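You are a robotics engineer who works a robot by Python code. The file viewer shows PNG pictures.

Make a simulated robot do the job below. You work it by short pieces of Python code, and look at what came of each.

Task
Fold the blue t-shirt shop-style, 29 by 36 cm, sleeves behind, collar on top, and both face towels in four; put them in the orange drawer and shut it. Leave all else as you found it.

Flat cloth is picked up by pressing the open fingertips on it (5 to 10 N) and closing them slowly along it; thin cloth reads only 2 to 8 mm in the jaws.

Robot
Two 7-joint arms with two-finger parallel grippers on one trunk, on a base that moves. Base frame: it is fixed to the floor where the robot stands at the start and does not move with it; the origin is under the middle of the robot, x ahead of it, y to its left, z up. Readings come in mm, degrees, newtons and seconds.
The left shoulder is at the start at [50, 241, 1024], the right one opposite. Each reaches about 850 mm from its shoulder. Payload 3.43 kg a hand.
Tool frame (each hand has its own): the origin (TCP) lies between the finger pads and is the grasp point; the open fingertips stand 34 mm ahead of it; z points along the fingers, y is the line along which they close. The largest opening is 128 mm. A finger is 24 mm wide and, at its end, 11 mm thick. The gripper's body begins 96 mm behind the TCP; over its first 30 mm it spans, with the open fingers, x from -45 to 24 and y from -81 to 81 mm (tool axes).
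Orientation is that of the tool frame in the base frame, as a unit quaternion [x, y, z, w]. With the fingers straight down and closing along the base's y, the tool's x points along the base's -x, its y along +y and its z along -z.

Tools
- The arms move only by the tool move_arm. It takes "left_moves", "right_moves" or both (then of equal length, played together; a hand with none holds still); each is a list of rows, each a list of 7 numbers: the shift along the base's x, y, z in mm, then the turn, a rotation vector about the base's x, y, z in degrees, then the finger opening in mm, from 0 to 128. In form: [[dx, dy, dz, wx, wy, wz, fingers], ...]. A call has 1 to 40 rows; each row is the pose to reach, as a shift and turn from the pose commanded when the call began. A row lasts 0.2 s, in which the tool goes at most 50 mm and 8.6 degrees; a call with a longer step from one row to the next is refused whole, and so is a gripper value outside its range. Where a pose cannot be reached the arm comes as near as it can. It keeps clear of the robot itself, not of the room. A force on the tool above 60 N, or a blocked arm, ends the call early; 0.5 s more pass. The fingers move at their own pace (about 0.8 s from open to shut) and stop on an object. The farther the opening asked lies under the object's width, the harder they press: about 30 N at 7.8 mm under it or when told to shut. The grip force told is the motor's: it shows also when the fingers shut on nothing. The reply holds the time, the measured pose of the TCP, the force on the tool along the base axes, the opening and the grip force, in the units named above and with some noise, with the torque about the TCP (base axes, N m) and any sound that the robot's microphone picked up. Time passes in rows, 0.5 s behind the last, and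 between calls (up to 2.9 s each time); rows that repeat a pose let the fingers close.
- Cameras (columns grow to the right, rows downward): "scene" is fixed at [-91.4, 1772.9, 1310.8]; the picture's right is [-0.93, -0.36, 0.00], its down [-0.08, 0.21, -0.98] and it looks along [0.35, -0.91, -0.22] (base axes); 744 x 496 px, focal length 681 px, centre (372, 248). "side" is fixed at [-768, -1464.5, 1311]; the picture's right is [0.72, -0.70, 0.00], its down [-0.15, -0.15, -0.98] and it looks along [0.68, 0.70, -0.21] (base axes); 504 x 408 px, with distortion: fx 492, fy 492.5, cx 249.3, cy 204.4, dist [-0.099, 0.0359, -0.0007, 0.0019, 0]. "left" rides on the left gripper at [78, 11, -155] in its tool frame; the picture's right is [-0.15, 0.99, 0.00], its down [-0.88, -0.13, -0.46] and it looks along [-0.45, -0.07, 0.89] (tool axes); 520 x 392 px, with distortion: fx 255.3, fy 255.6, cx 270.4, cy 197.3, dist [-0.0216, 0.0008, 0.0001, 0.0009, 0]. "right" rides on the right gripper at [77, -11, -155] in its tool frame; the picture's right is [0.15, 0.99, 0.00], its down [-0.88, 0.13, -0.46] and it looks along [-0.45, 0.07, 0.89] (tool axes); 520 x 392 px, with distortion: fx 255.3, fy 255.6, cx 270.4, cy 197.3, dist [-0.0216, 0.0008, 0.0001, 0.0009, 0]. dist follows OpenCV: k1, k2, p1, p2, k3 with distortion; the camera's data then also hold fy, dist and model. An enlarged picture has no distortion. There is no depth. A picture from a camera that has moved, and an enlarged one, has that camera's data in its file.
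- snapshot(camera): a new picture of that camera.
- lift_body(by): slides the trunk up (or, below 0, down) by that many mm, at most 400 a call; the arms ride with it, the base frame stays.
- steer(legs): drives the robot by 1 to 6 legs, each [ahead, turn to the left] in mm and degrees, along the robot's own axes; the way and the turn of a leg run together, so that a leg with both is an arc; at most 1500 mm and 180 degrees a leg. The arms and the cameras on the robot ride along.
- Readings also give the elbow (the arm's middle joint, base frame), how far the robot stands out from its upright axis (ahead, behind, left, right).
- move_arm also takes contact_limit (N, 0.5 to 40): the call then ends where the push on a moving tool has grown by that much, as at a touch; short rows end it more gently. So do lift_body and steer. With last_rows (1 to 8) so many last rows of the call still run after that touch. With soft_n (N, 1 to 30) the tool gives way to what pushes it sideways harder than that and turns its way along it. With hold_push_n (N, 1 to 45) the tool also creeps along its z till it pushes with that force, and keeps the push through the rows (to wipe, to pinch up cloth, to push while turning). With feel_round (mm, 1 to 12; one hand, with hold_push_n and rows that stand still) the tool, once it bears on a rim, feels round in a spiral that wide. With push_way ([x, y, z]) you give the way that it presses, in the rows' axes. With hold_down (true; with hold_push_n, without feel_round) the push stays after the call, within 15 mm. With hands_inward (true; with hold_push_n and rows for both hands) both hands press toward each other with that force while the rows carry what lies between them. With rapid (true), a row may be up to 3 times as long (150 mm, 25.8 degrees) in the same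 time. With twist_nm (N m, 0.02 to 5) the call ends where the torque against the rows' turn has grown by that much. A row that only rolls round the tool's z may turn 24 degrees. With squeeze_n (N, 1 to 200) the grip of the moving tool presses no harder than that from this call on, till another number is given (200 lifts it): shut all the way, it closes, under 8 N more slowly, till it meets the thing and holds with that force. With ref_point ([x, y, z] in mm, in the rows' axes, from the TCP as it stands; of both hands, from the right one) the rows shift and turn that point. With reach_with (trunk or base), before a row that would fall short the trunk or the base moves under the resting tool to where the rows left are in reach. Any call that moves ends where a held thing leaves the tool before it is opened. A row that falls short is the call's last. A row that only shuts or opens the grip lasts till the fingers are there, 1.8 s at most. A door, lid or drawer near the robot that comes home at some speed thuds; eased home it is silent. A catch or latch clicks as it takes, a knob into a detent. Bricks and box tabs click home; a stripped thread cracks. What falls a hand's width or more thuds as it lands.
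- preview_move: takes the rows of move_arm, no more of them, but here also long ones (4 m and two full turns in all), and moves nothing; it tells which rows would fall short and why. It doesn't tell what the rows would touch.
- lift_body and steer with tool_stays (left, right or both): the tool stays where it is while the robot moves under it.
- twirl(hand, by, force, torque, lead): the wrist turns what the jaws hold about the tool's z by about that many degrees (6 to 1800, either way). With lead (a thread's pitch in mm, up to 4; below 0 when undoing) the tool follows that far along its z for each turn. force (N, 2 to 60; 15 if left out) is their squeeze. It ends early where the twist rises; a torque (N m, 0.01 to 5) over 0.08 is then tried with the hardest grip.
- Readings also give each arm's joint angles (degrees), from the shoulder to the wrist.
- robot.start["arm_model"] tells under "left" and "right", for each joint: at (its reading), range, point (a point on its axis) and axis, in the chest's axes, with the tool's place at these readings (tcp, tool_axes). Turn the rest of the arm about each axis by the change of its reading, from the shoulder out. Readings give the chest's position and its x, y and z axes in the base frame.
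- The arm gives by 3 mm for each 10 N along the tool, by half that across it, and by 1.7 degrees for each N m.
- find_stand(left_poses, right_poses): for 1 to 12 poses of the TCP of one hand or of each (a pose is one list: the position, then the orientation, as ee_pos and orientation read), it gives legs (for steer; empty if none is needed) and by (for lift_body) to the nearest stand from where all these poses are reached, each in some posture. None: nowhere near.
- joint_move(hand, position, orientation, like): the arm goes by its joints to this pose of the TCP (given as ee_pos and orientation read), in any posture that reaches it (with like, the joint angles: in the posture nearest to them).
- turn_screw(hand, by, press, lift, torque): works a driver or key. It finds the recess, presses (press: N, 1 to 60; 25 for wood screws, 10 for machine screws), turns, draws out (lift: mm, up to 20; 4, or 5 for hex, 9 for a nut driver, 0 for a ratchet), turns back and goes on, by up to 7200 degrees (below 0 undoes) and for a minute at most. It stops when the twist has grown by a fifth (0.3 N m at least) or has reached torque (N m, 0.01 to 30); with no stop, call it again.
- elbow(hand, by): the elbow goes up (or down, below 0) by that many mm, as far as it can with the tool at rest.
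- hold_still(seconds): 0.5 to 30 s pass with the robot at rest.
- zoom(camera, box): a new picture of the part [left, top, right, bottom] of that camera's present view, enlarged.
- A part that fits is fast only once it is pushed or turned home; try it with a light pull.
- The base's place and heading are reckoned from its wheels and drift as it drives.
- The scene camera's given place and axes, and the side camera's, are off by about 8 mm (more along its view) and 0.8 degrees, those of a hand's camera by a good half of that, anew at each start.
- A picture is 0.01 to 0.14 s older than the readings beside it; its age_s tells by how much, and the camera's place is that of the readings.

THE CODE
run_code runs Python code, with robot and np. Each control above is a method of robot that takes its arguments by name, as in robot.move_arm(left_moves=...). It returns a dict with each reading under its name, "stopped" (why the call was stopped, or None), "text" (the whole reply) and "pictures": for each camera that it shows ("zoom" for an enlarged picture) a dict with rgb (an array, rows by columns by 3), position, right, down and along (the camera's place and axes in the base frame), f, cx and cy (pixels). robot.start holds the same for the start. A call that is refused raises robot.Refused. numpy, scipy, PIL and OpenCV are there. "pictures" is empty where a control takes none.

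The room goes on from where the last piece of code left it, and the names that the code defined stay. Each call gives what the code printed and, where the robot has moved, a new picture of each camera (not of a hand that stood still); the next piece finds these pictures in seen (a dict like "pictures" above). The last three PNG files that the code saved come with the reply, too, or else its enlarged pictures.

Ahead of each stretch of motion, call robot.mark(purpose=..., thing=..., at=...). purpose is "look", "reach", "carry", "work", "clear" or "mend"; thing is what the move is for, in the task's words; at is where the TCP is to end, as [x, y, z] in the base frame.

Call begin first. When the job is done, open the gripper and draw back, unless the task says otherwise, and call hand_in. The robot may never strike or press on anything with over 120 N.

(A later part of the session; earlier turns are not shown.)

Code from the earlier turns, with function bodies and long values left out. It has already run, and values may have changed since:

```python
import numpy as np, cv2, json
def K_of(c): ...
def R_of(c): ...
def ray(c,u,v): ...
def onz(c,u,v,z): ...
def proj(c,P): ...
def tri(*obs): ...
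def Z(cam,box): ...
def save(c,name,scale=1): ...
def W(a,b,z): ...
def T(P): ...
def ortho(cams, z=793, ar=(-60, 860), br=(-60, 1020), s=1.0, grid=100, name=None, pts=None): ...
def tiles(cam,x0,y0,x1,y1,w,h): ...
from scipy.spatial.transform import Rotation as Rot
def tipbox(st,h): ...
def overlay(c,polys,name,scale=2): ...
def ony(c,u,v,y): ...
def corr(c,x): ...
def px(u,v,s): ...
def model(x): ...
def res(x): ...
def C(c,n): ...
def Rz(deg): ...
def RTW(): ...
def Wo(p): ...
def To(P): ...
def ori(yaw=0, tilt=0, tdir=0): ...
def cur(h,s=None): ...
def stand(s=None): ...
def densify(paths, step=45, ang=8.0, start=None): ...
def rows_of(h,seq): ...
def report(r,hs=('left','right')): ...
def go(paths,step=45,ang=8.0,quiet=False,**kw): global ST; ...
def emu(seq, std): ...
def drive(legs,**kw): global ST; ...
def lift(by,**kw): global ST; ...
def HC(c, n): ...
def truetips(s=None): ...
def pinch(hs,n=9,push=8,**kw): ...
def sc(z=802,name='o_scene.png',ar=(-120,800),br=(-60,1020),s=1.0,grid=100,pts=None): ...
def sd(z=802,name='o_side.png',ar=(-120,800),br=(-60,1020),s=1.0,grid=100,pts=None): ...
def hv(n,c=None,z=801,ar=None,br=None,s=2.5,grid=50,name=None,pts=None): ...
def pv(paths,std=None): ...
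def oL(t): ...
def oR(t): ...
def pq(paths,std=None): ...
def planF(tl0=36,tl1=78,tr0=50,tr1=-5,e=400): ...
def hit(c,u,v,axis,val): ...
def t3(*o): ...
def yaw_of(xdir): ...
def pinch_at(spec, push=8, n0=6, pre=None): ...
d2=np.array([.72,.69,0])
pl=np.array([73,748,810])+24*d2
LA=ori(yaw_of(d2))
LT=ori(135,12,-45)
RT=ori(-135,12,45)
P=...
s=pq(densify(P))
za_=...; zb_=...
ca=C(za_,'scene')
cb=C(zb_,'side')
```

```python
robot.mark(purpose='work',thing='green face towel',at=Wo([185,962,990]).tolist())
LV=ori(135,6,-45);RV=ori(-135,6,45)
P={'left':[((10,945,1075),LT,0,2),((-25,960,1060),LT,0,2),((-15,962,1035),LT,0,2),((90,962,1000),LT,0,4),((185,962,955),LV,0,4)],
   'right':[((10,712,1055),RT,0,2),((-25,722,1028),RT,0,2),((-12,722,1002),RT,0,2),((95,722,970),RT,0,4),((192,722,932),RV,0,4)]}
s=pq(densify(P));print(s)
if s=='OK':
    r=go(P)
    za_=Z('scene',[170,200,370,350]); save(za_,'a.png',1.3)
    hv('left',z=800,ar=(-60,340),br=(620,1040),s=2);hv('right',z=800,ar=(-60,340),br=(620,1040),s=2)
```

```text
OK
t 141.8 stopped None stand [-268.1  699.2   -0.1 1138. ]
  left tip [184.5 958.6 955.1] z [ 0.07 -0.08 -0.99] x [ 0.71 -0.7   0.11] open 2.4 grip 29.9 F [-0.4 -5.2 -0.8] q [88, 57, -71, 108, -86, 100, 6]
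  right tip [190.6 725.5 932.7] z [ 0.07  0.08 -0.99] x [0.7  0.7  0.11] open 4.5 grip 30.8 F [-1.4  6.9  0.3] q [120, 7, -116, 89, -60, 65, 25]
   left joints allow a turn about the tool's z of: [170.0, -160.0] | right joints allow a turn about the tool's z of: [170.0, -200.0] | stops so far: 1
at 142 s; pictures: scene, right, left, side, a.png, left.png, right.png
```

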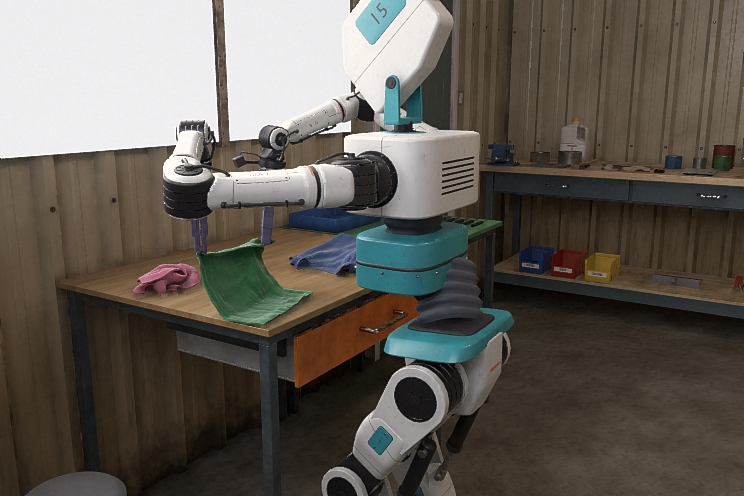

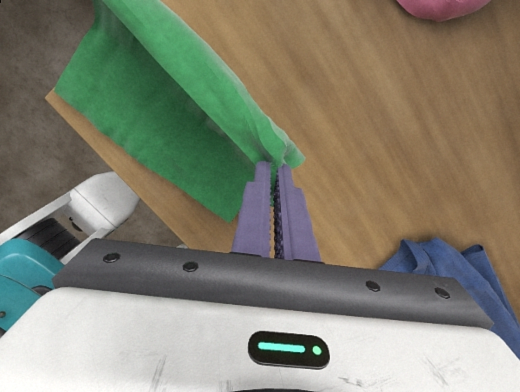

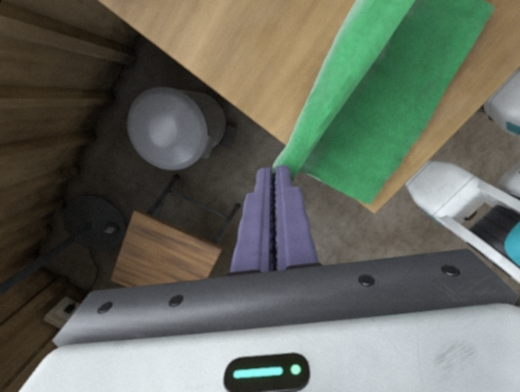

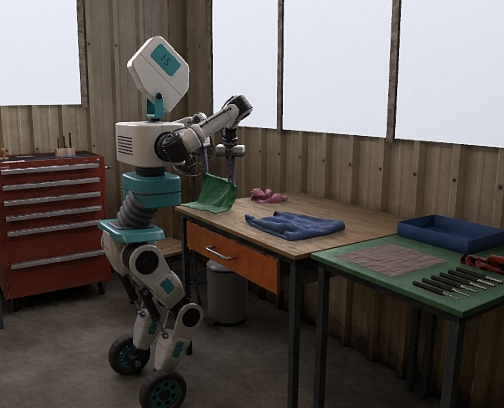

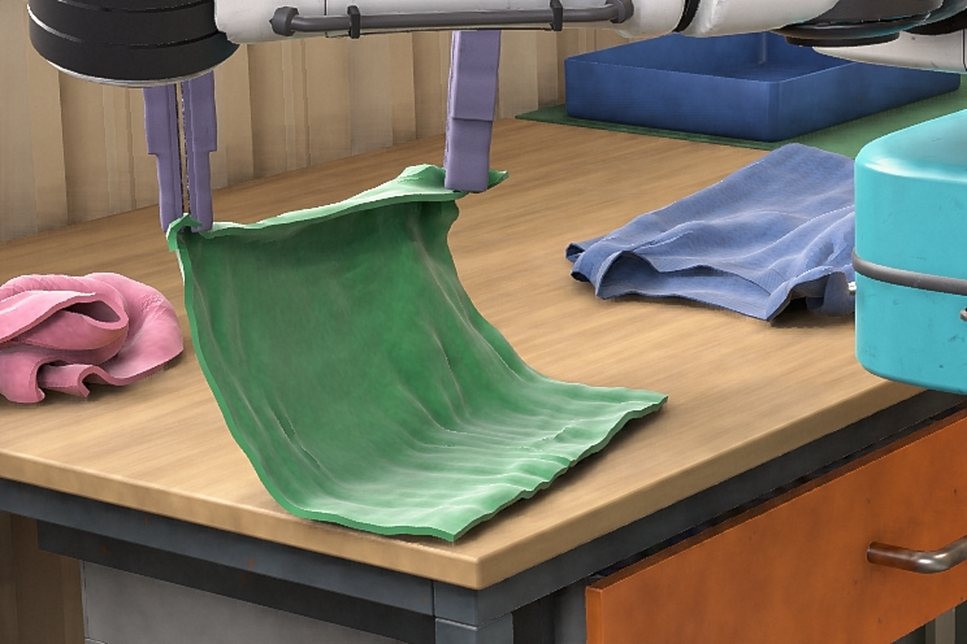

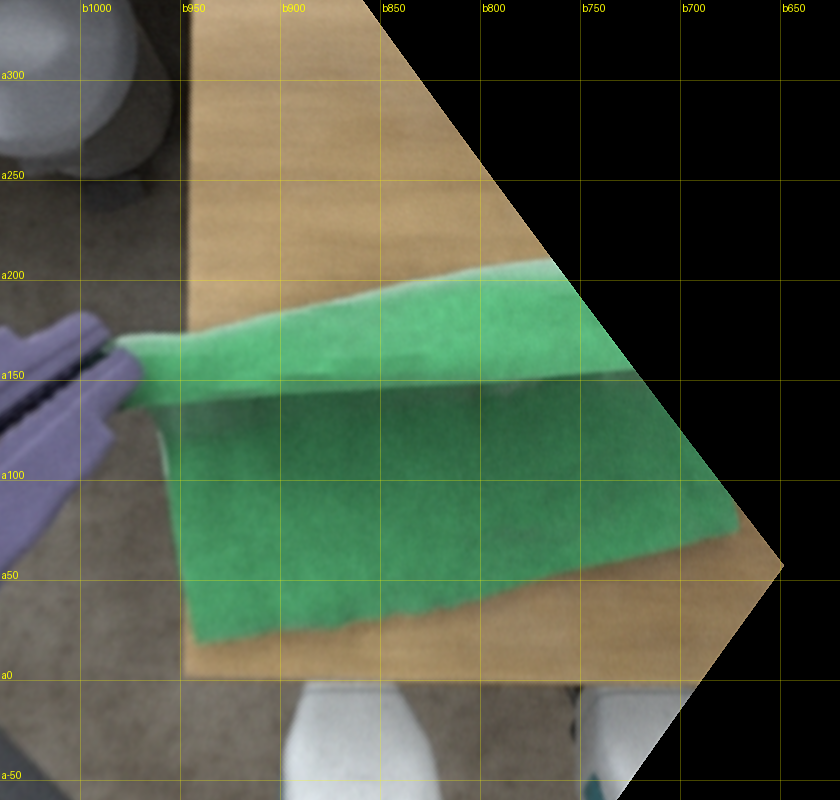

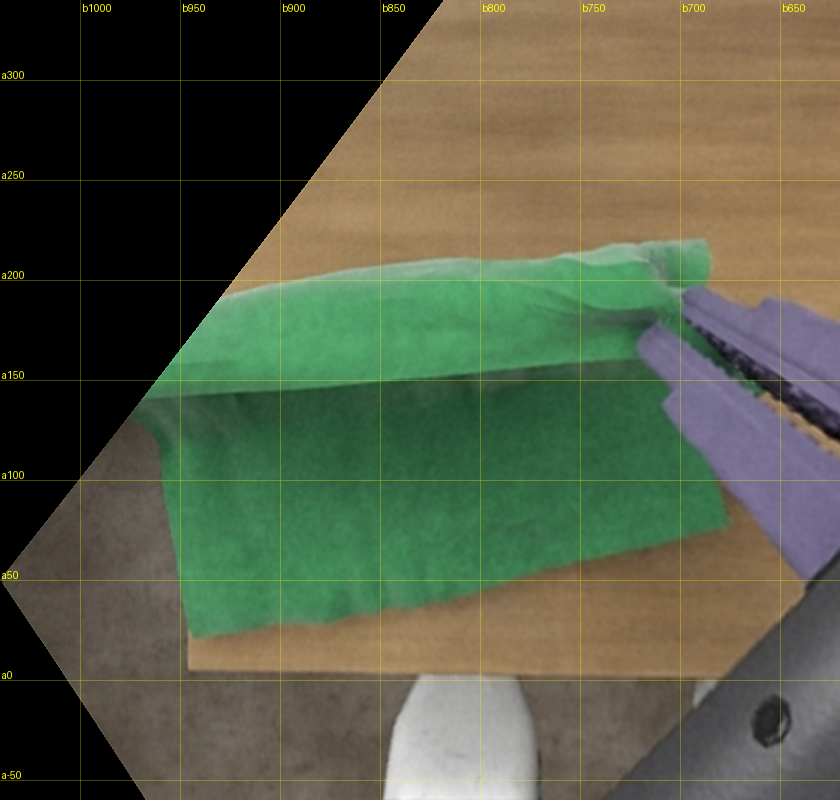

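```python
robot.mark(purpose='work',thing='green face towel',at=Wo([250,998,990]).tolist())
P={'left':[((250,998,958),ori(125,6,-55),0,5)],'right':[((214,774,936),ori(-145,6,35),0,5)]}
s=pq(densify(P));print(s)
if s=='OK':
    r=go(P)
    hv('left',z=800,ar=(-60,340),br=(620,1040),s=2);hv('right',z=800,ar=(-60,340),br=(620,1040),s=2)
```

```text
OK
t 143.6 stopped None stand [-268.1  699.2   -0.1 1138. ]
  left tip [250.  999.3 958.2] z [ 0.06 -0.08 -0.99] x [ 0.57 -0.82  0.1 ] open 2.4 grip 29.9 F [-1.7 -3.  -1.9] q [88, 52, -72, 88, -90, 102, -18]
  right tip [215.  772.7 935.7] z [ 0.09  0.05 -0.99] x [0.81 0.58 0.1 ] open 4.5 grip 29.9 F [-0.6  3.8 -0.4] q [118, -4, -116, 74, -58, 69, 32]
   left joints allow a turn about the tool's z of: [150.0, -190.0] | right joints allow a turn about the tool's z of: [130.0, -210.0] | stops so far: 1
at 144 s; pictures: scene, right, left, side, left.png, right.png
```

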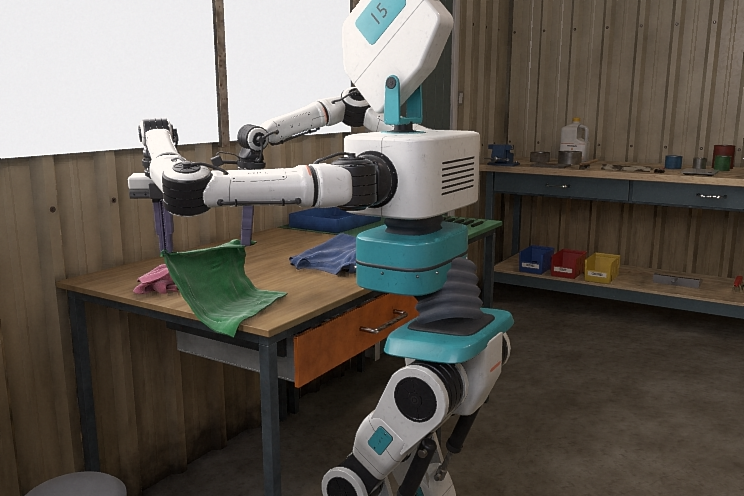

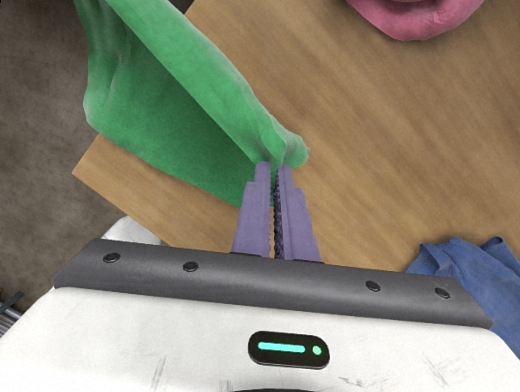

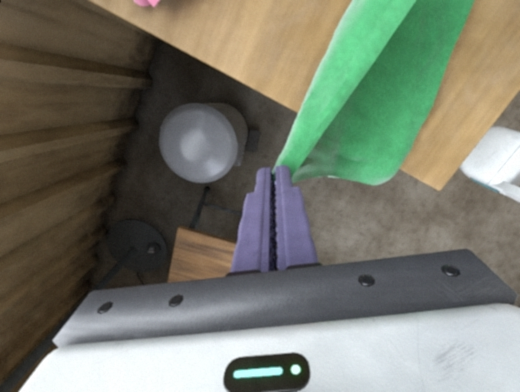

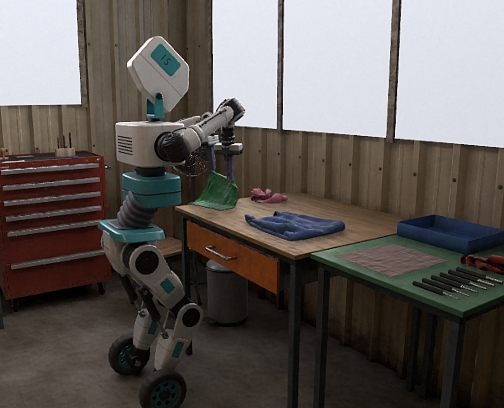

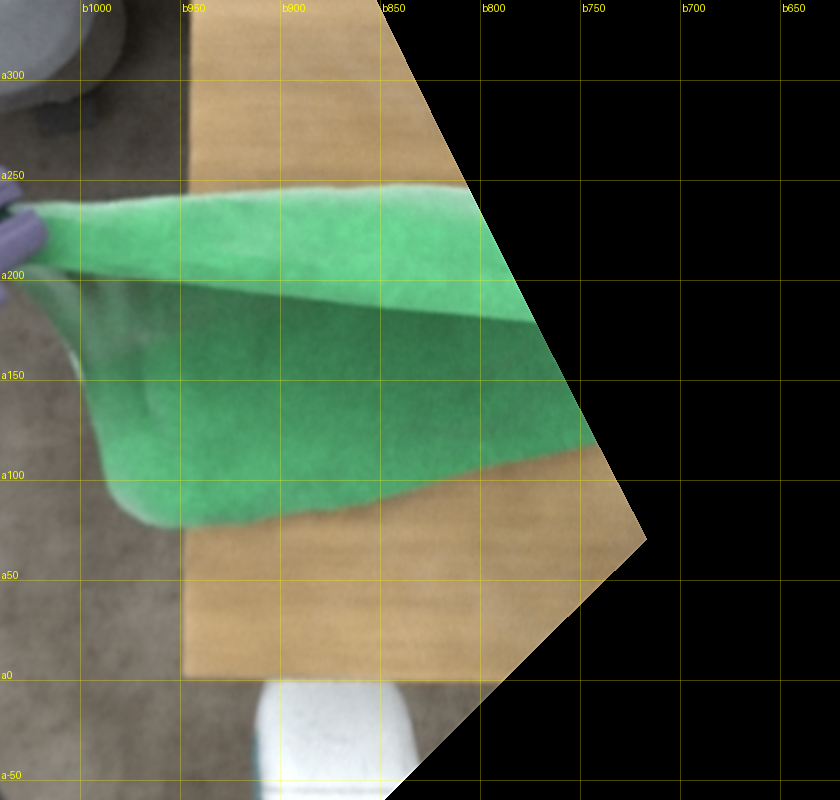

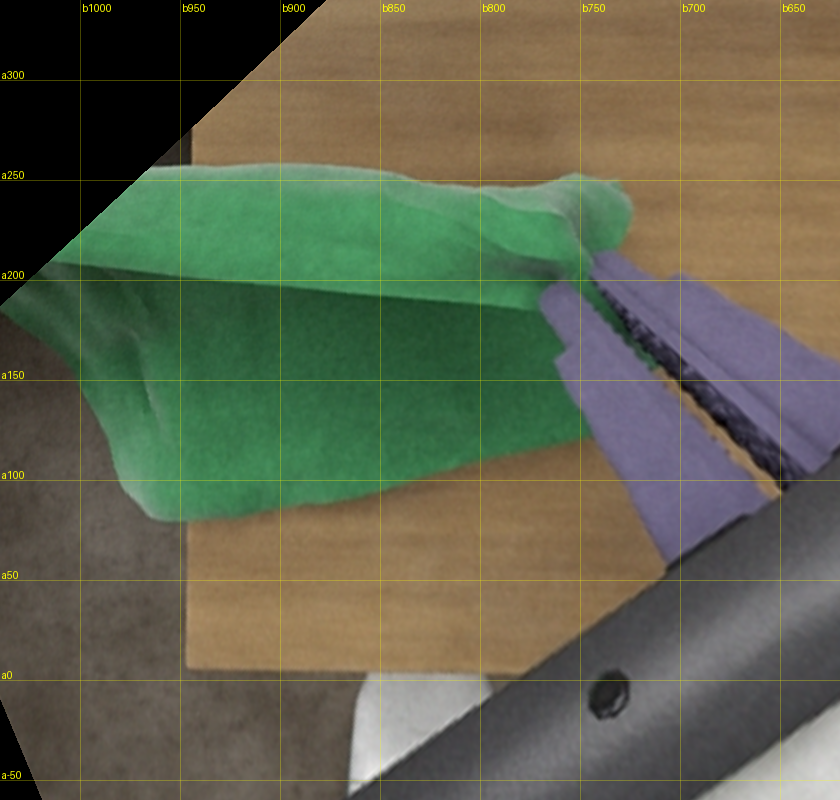

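```python
robot.mark(purpose='work',thing='green face towel',at=Wo([86,976,846]).tolist())
P={'left':[((200,996,922),ori(135,4,-45),0,3),((140,987,890),ori(142,2,-40),0,3),((100,979,847),ori(146),0,3),((86,976,812),ori(146),0,3)],
   'right':[((210,769,915),ori(-135,4,45),0,3),((178,763,885),ori(-128,2,50),0,3),((149,757,845),ori(-124),0,3),((137,754,812),ori(-124),0,3)]}
s=pq(densify(P));print(s)
if s=='OK':
    r=go(P)
    za_=Z('scene',[170,240,340,350]); save(za_,'a.png',1.3)
    hv('left',z=805,ar=(-20,340),br=(660,1060),s=2.2);hv('right',z=805,ar=(-20,340),br=(660,1060),s=2.2)
```

```text
OK
t 146.7 stopped None stand [-268.1  699.2   -0.1 1138.8]
  left tip [ 87.5 976.  812.6] z [ 0.  0. -1.] x [ 0.83 -0.56 -0.  ] open 2.4 grip 30.5 F [ 1.6 -0.8 -1.9] q [72, 68, -81, 126, -101, 88, 25]
  right tip [136.9 753.1 812.1] z [-0. -0. -1.] x [ 0.56  0.83 -0.  ] open 4.5 grip 29.6 F [-1.7  2.2  0.9] q [109, -4, -122, 89, -66, 59, 25]
   left joints allow a turn about the tool's z of: [190.0, -150.0] | right joints allow a turn about the tool's z of: [120.0, -200.0] | stops so far: 1
at 147 s; pictures: scene, right, left, side, a.png, left.png, right.png
```

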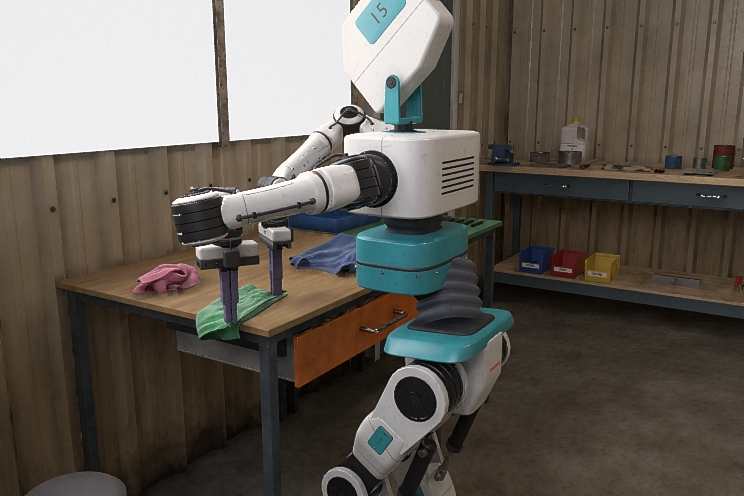

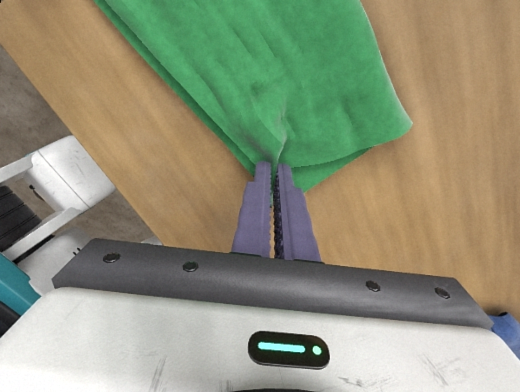

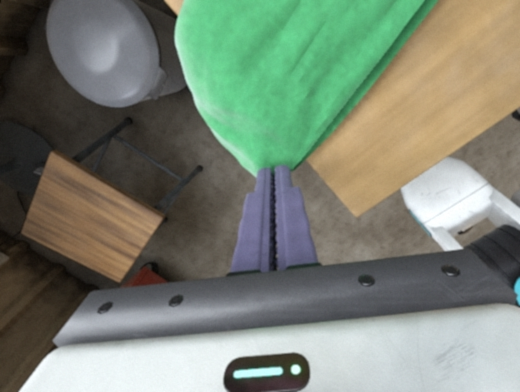

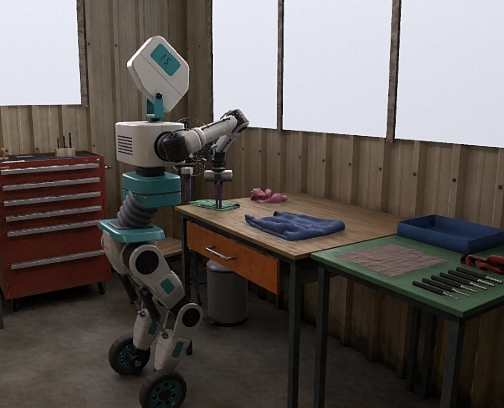

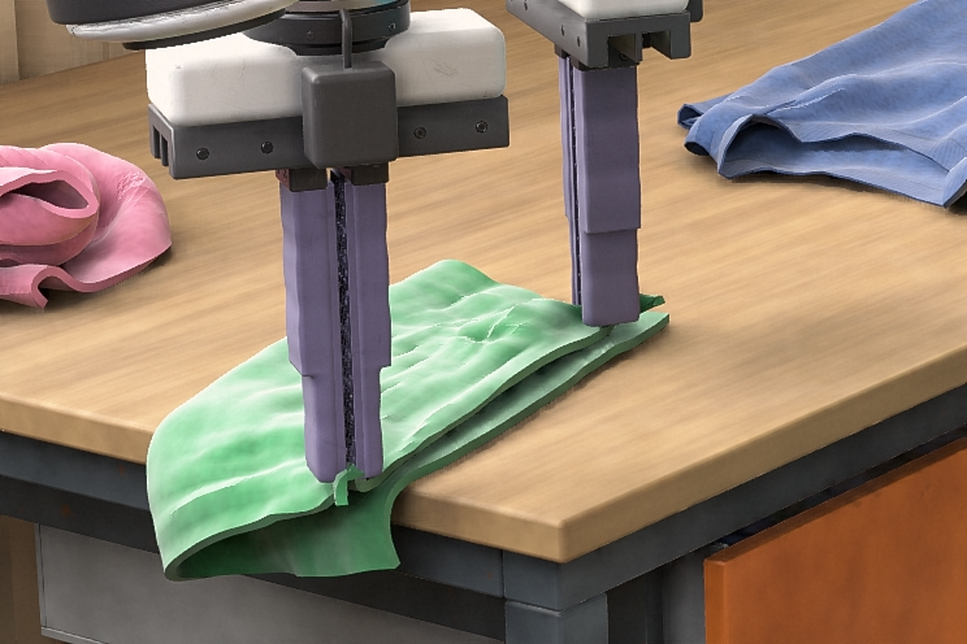

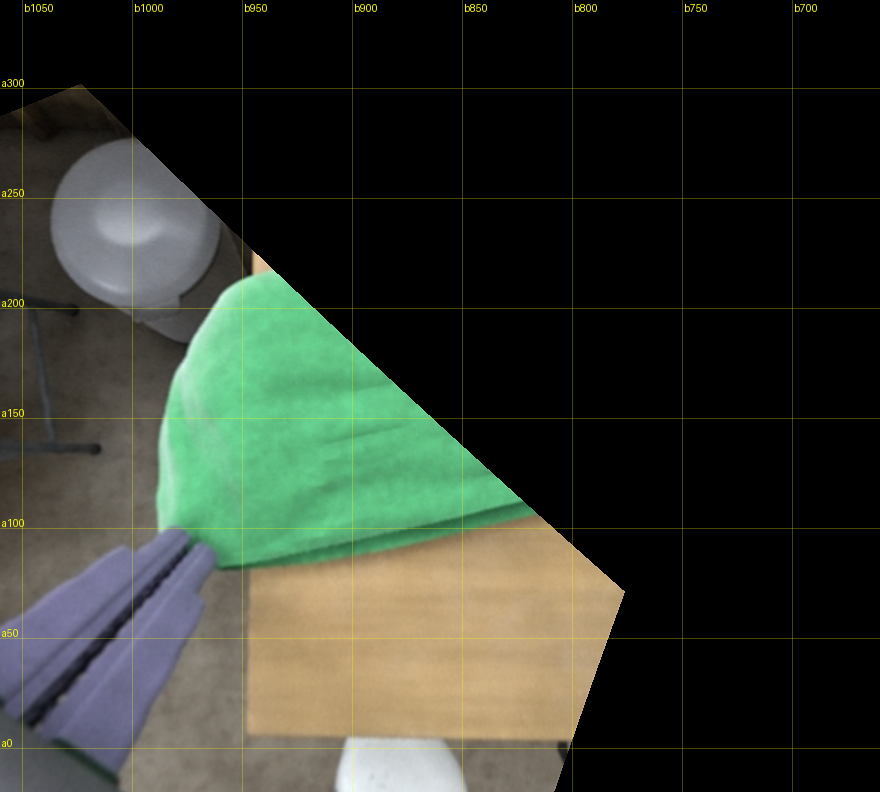

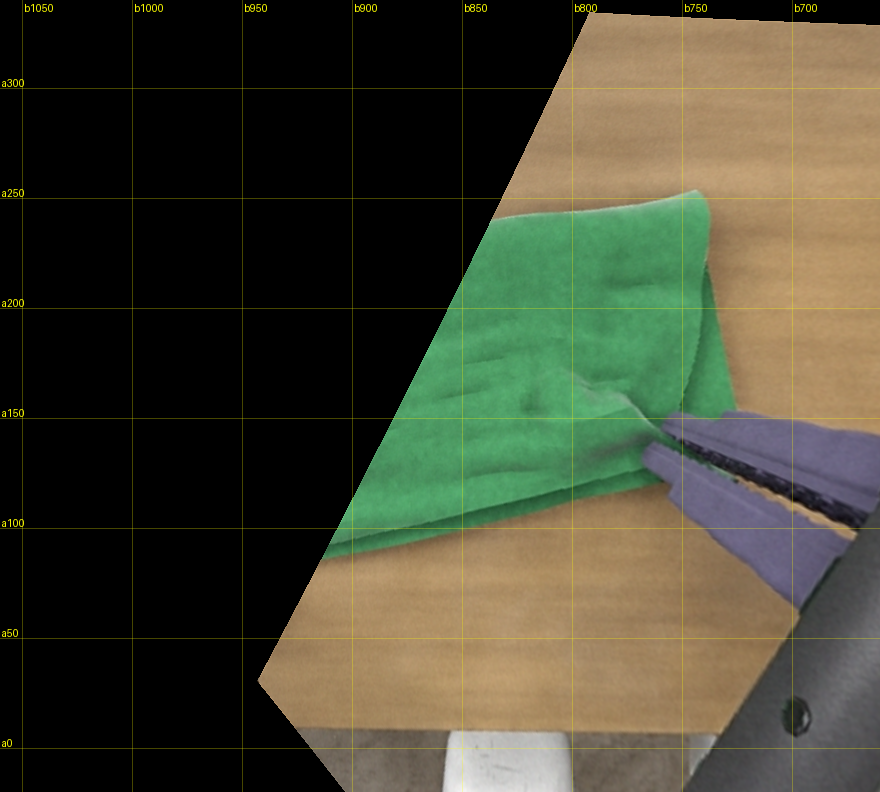

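```python
U=np.array([.2,-.98,0]);V=np.array([.98,.2,0])
def oU(t,yaw=191.5,td=-78.5): return ori(yaw,t,td)
P={'left':[((86,978,813),ori(146),28,2),((90,990,850),ori(155,8,-78),45,2),((115,1025,860),ori(175,40,-78),60,5),((135,1030,835),oU(65),70,4)],
   'right':[((137,753,804.5),ori(-124),0,2),((137,753,804.5),ori(-124),0,2),((129,718,804.5),ori(-124),0,5),((129,718,810),ori(-124),30,4)]}
chk={'left':P['left']+[((140,965,798),oU(80),70),((140,960,803),oU(80),0),((155,930,880),oU(50),0),((170,830,935),oU(20),0),((185,740,870),oU(-10),0),((192,705,830),oU(-20),0)]}
print(pq(densify(P)),'|',pq(chk))
```

```text
OK | L[9,10] the arm would meet the other 109.0/26.0
at 147 s; pictures: scene, side
```

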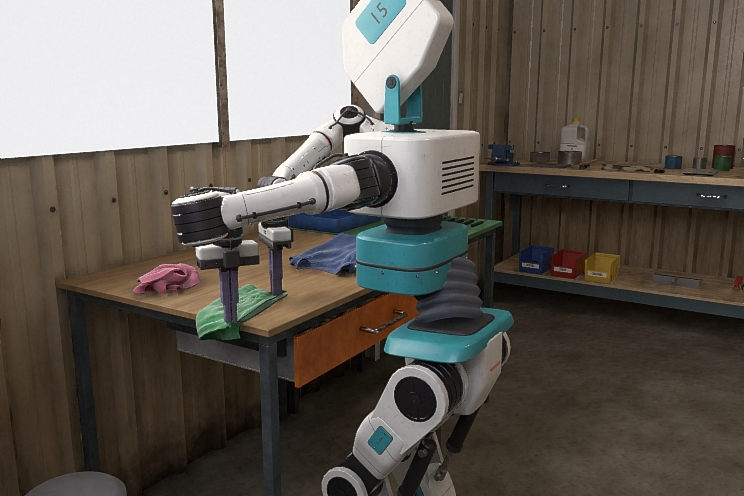

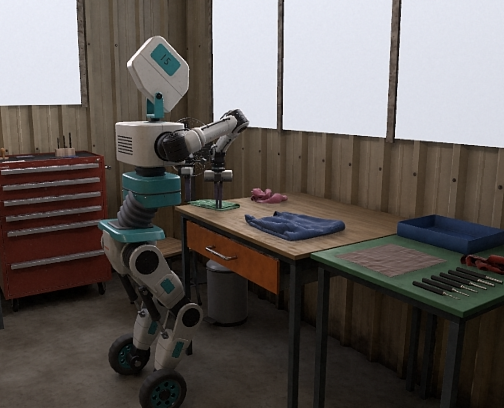

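```python
robot.mark(purpose='work',thing='green face towel',at=Wo([129,718,840]).tolist())
r=go(P)
robot.mark(purpose='clear',thing='green face towel',at=Wo([130,560,930]).tolist())
r=go({'right':[((129,712,850),ori(-120),30,2),((130,560,900),ori(-100,15,90),40,4)]})
za_=Z('scene',[170,240,340,350]); save(za_,'a.png',1.3)
hv('right',z=805,ar=(-20,340),br=(560,1060),s=2)
zb_=Z('left',[100,40,420,300]); save(zb_,'b.png',1.6)
```

```text
t 150.1 stopped None stand [-268.1  699.2   -0.1 1138.8]
  left tip [ 133.7 1032.2  833.7] z [ 0.18 -0.89 -0.42] x [ 0.98  0.2  -0.  ] open 70.2 grip 0.1 F [-3.   1.8 -2.4] q [54, 83, -85, 82, -17, 69, -26]
  right tip [129.8 715.6 809.9] z [ 0. -0. -1.] x [0.56 0.83 0.  ] open 30.3 grip 0.0 F [-1.  -0.2  0.4] q [111, 2, -124, 97, -69, 56, 26]
   left joints allow a turn about the tool's z of: [140.0, -200.0] | right joints allow a turn about the tool's z of: [150.0, -200.0] | stops so far: 1
t 151.7 stopped None stand [-268.1  699.2   -0.1 1139.3]
  right tip [129.5 560.8 900.1] z [ 0.    0.26 -0.97] x [0.17 0.95 0.25] open 40.2 grip 0.1 F [-0.   0.2 -1.7] q [120, 47, -121, 118, -68, 60, -21]
   right joints allow a turn about the tool's z of: [200.0, -150.0] | stops so far: 1
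at 152 s; pictures: scene, right, left, side, a.png, right.png, b.png
```

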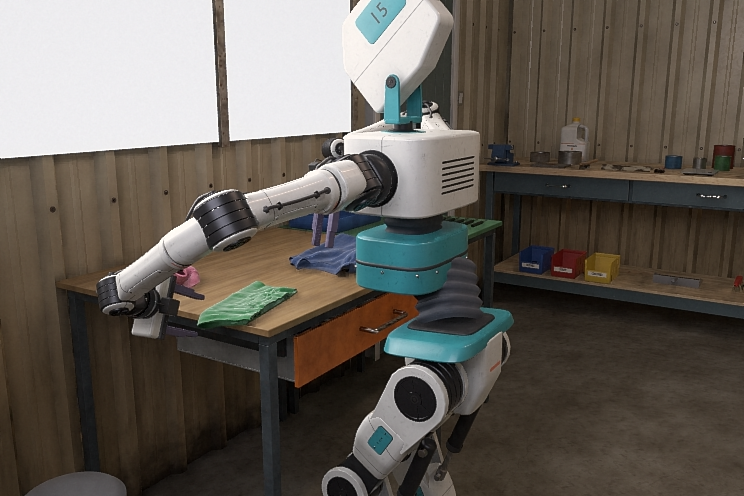

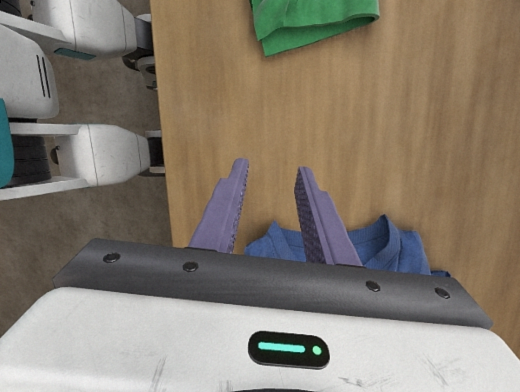

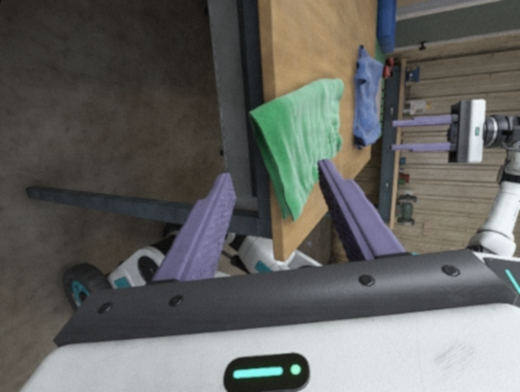

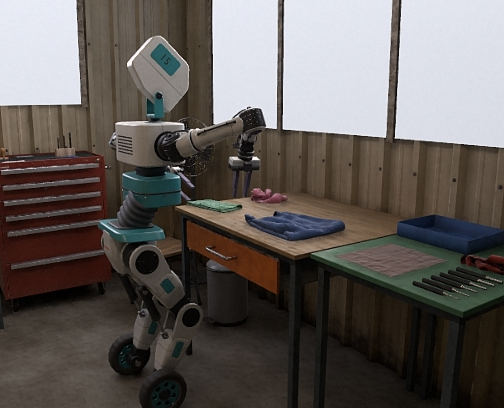

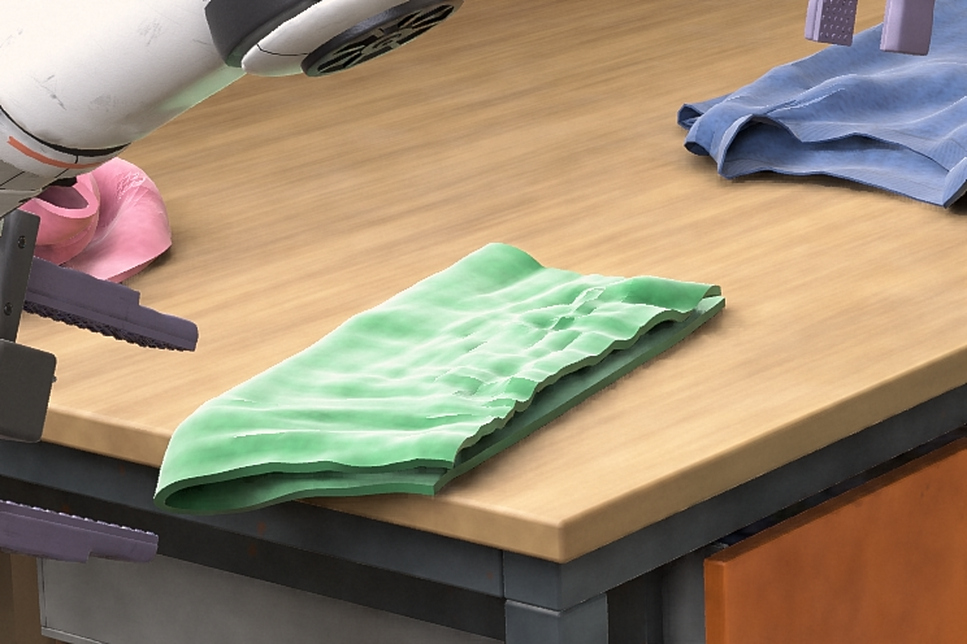

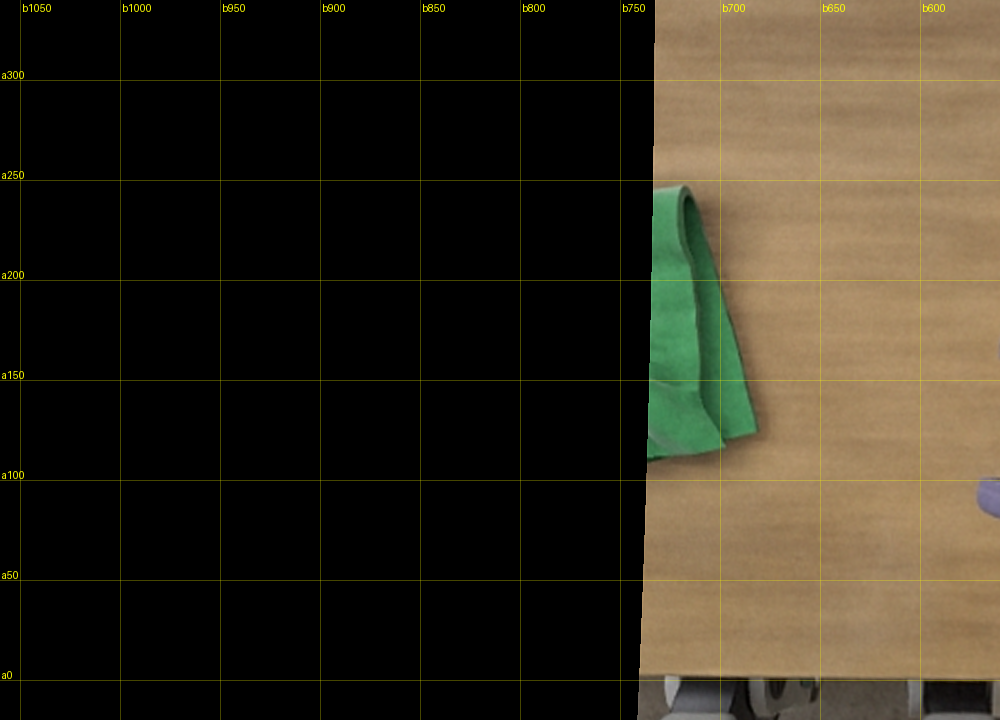

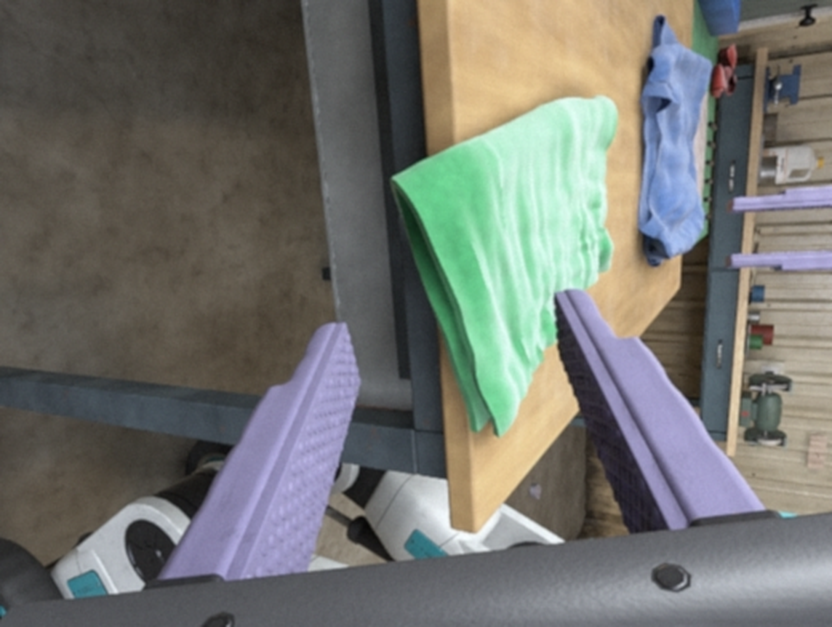

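```python
ca=C(za_,'scene');hb=HC(zb_,'left')
print('crease corner',t3((ca,*px(156,498,1.3)),(hb,*px(393,178,1.6))))
print('top corner',t3((ca,*px(453,463,1.3)),(hb,*px(498,436,1.6))))
print('bottom corner',t3((ca,*px(434,490,1.3)),(hb,*px(475,432,1.6))))
print('table corner',t3((ca,*px(561,524,1.3)),(hb,*px(476,532,1.6))))
```

```text
crease corner (array([190.3, 979.4, 783. ]), [0.4, 0.4])
top corner (array([ 59.5, 943.9, 811.9]), [0.9, 0.9])
bottom corner (array([ 63.4, 951.2, 802. ]), [0.9, 0.9])
table corner (array([  1.4, 947.3, 797.9]), [0.6, 0.6])
at 152 s; pictures: none, as the robot has not moved
```

```python
RG=ori(180,82,-90)
Vp=np.array([.973,.23,0]);Up=np.array([.23,-.973,0])
def foldR(R0,ax,deg): return Rot.from_rotvec(np.array(ax)*np.radians(deg)).as_matrix()@R0
print(foldR(RG,Vp,82)[:,2],foldR(RG,Vp,110)[:,2])
def arcpath(p0,p1,h,R0,ax,tot,angs,g=0):
    p0=np.array(p0,float);p1=np.array(p1,float);out=[]
    for t in angs:
        f=(1-np.cos(np.radians(t)))/2
        out.append((p0+(p1-p0)*f+np.array([0,0,h*np.sin(np.radians(t))]),foldR(R0,ax,tot*min(1,t/165)),g,2))
    return out
FP=arcpath((147,952,806),(200,730,826),95,RG,Vp,110,[20,45,70,95,120,145,165,180])
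G=[((147,1000,800),RG,52),((147,952,795),RG,52,3),((147,952,805),RG,0,5),((147,952,805),RG,0,2)]
away=((120,400,960),ori(-90,20,90),70)
print(pq({'left':G+FP,'right':[away]*(len(G)+len(FP))}))
robot.mark(purpose='reach',thing='green face towel',at=Wo([147,985,808]).tolist())
r=go({'left':G[:2],'right':[((125,470,935),ori(-95,18,90),55),away]})
zb_=Z('left',[150,60,400,260]); za_=Z('scene',[170,270,290,350])
```

```text
[-0.22 -0.05 -0.97] [-0.33  0.4  -0.86]
L[12] the arm would meet the robot 17.0/0.0
t 153.5 stopped None stand [-268.1  699.2   -0.1 1138.6]
  left tip [146.9 951.5 794.9] z [-0.   -0.99 -0.14] x [ 1. -0.  0.] open 51.9 grip 0.1 F [-1.7  2.9 -1.3] q [49, 60, -89, 59, -6, 85, -40]
  right tip [120.6 399.9 959.9] z [ 0.    0.35 -0.94] x [0.01 0.94 0.35] open 70.2 grip 0.1 F [-0.9 -0.1 -1. ] q [127, 76, -118, 111, -62, 84, -57]
   left joints allow a turn about the tool's z of: [140.0, -230.0] | right joints allow a turn about the tool's z of: [230.0, -110.0] | stops so far: 1
at 154 s; pictures: scene, right, left, side, 269_zoom.png, 270_zoom.png
```

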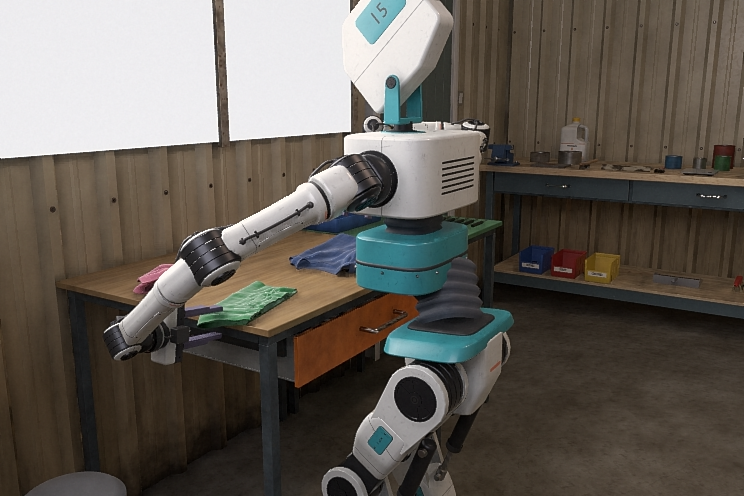

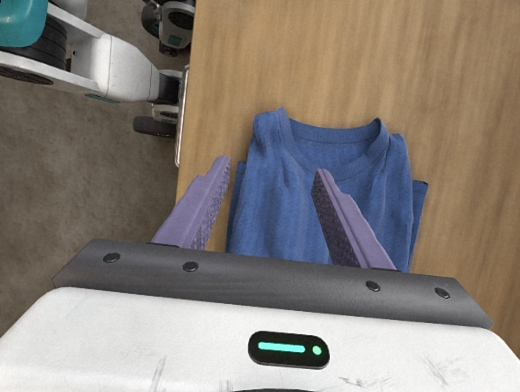

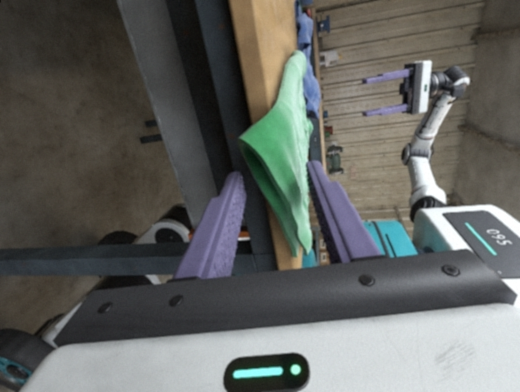

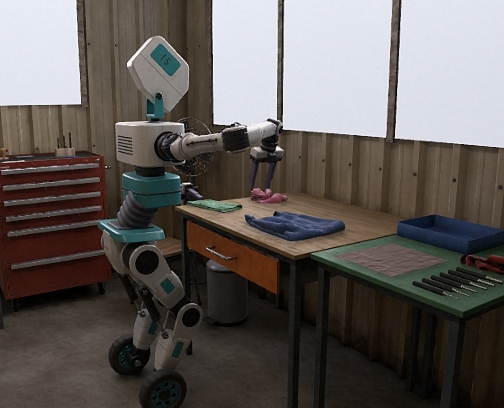

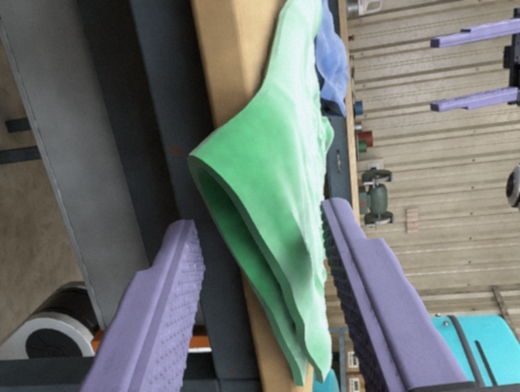

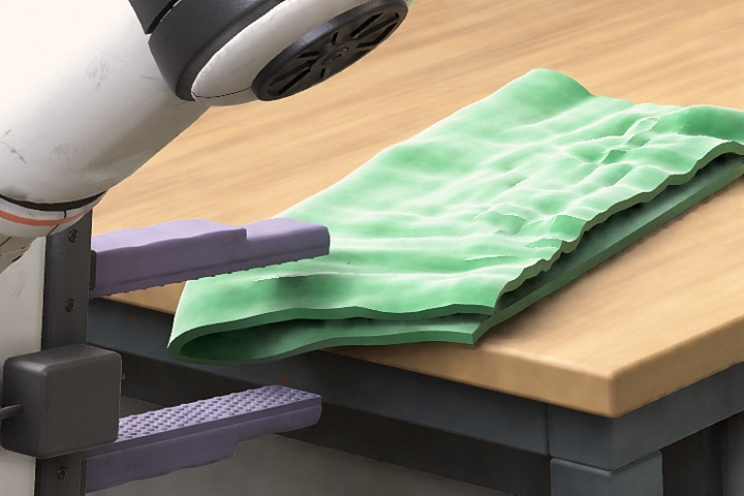

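```python
FP=arcpath((147,952,806),(200,731,826),95,RG,Vp,102,[20,45,70,95,120,145,165,180])
r=go({'left':[((147,951,804),RG,10,4),((147,951,805),RG,0,1),((147,951,805),RG,0,2)]})
s=pq(densify({'left':FP}));print(s)
if s=='OK' and r['left_width']>3.5:
    robot.mark(purpose='work',thing='green face towel',at=Wo([208,722,857]).tolist())
    r=go({'left':FP})
    za_=Z('scene',[190,240,340,340]); save(za_,'a.png',1.3)
    hv('left',z=810,ar=(20,340),br=(600,960),s=2.5)
    zb_=Z('side',[170,170,270,230]); save(zb_,'b.png',2)
```

```text
t 155.0 stopped None stand [-268.1  699.2   -0.1 1138.6]
  left tip [146.5 951.1 805.4] z [-0.   -0.99 -0.14] x [ 1. -0. -0.] open 6.3 grip 18.9 F [-2.3  3.4 -2.2] q [50, 61, -89, 62, -7, 84, -38]
   left joints allow a turn about the tool's z of: [140.0, -230.0] | stops so far: 1
OK
t 158.7 stopped None stand [-268.1  699.2   -0.1 1138.3]
  left tip [200.  730.9 825.9] z [-0.3   0.27 -0.92] x [ 0.94  0.27 -0.22] open 5.4 grip 29.8 F [ 1.1  2.8 -0.6] q [92, -8, -112, 47, -68, 99, 66]
   left joints allow a turn about the tool's z of: [240.0, -110.0] | stops so far: 1
at 159 s; pictures: scene, left, side, a.png, left.png, b.png
```

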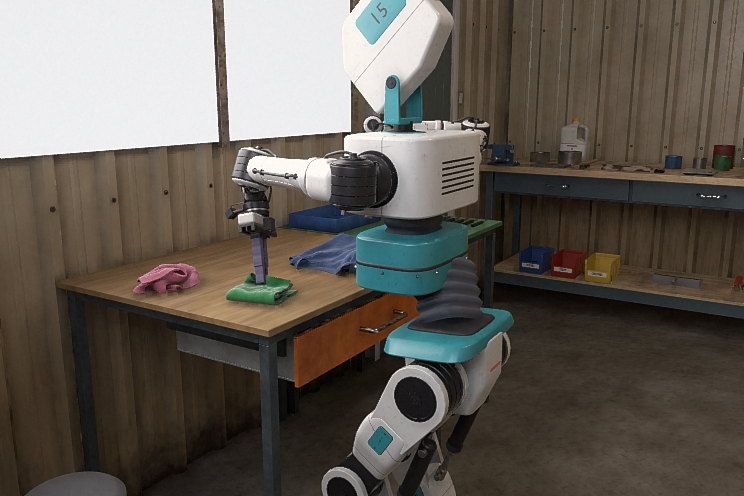

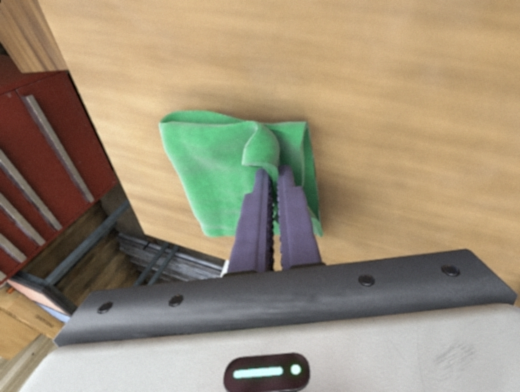

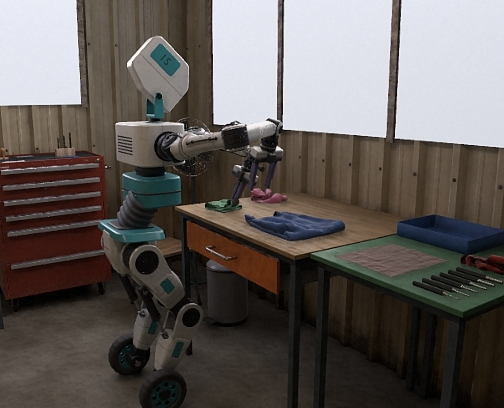

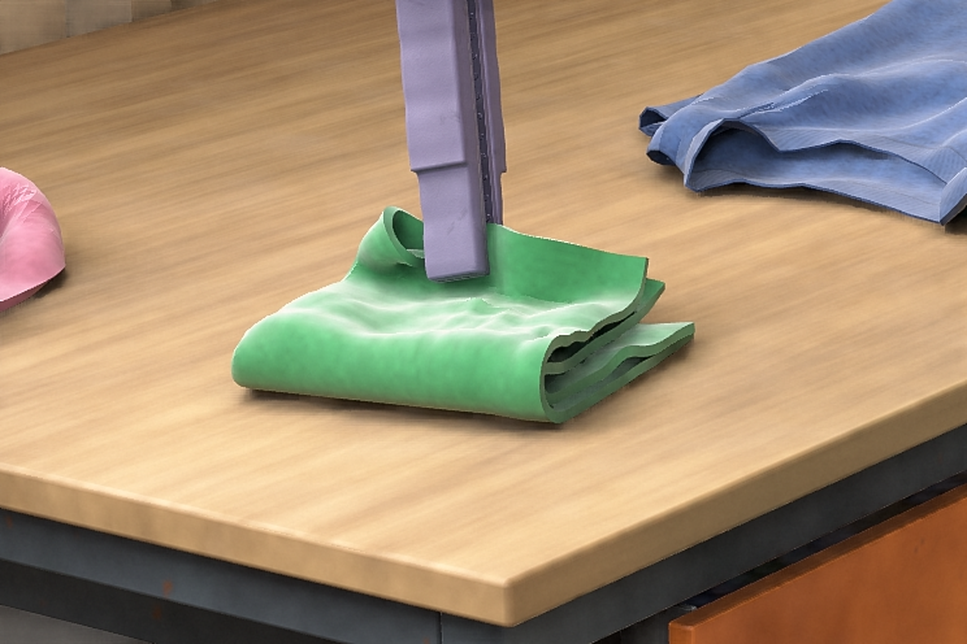

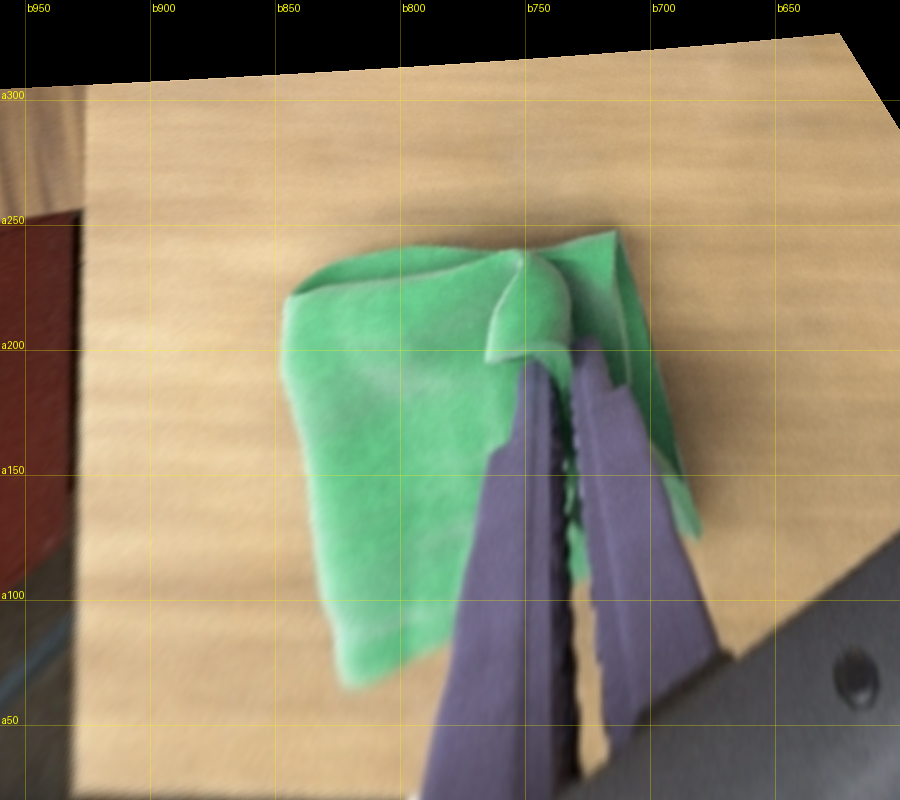

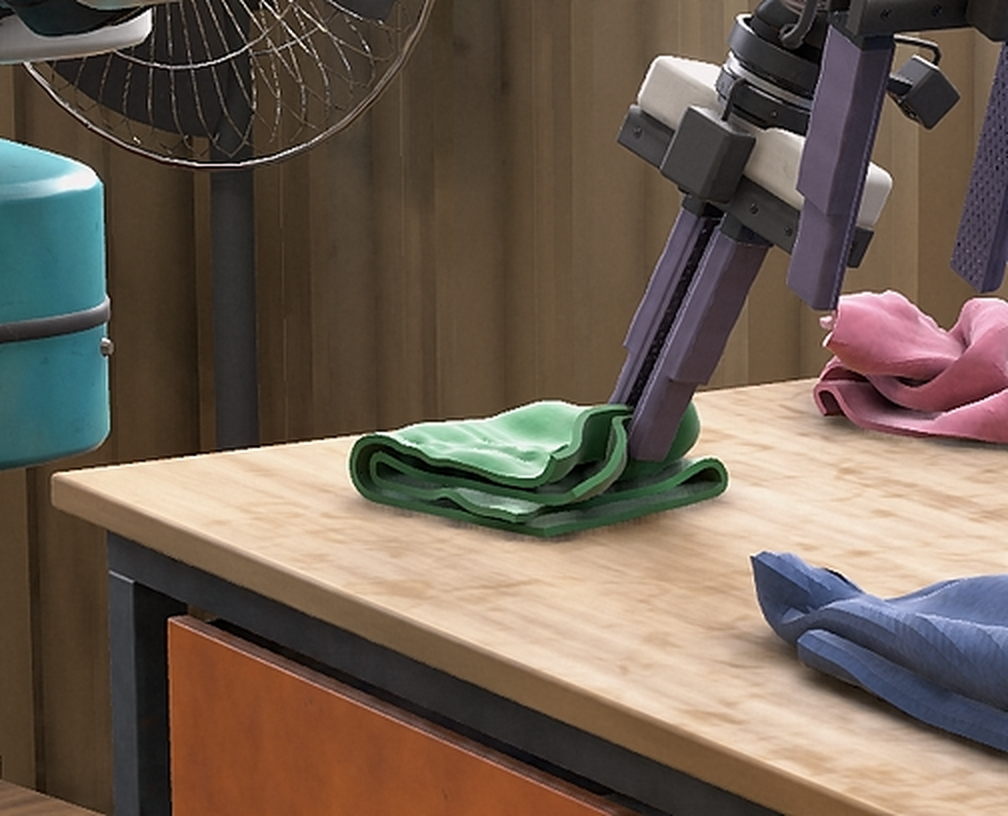

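```python
Rf=cur('left')[1]
robot.mark(purpose='clear',thing='green face towel',at=Wo([230,800,950]).tolist())
P={'left':[((202,724,828),Rf,26,3),((214,690,826),ori(195,8,140),26,3),((214,690,870),ori(195),40,2),((260,830,925),ori(150,10,-30),46,4)]}
s=pq(densify(P));print(s)
if s=='OK':
    r=go(P)
    za_=Z('scene',[190,240,340,340]); save(za_,'a.png',1.3)
    hv('left',z=812,ar=(20,620),br=(600,1000),s=1.7)
    zb_=Z('side',[170,170,290,230]); save(zb_,'b.png',2)
```

```text
OK
t 162.0 stopped None stand [-268.1  699.2   -0.1 1138.5]
  left tip [260.7 830.2 925.2] z [ 0.15 -0.08 -0.98] x [ 0.85 -0.5   0.17] open 44.4 grip 0.0 F [-0.3  0.5 -3.4] q [107, 33, -104, 94, -81, 76, 28]
   left joints allow a turn about the tool's z of: [200.0, -160.0] | stops so far: 1
at 162 s; pictures: scene, left, side, a.png, left.png, b.png
```

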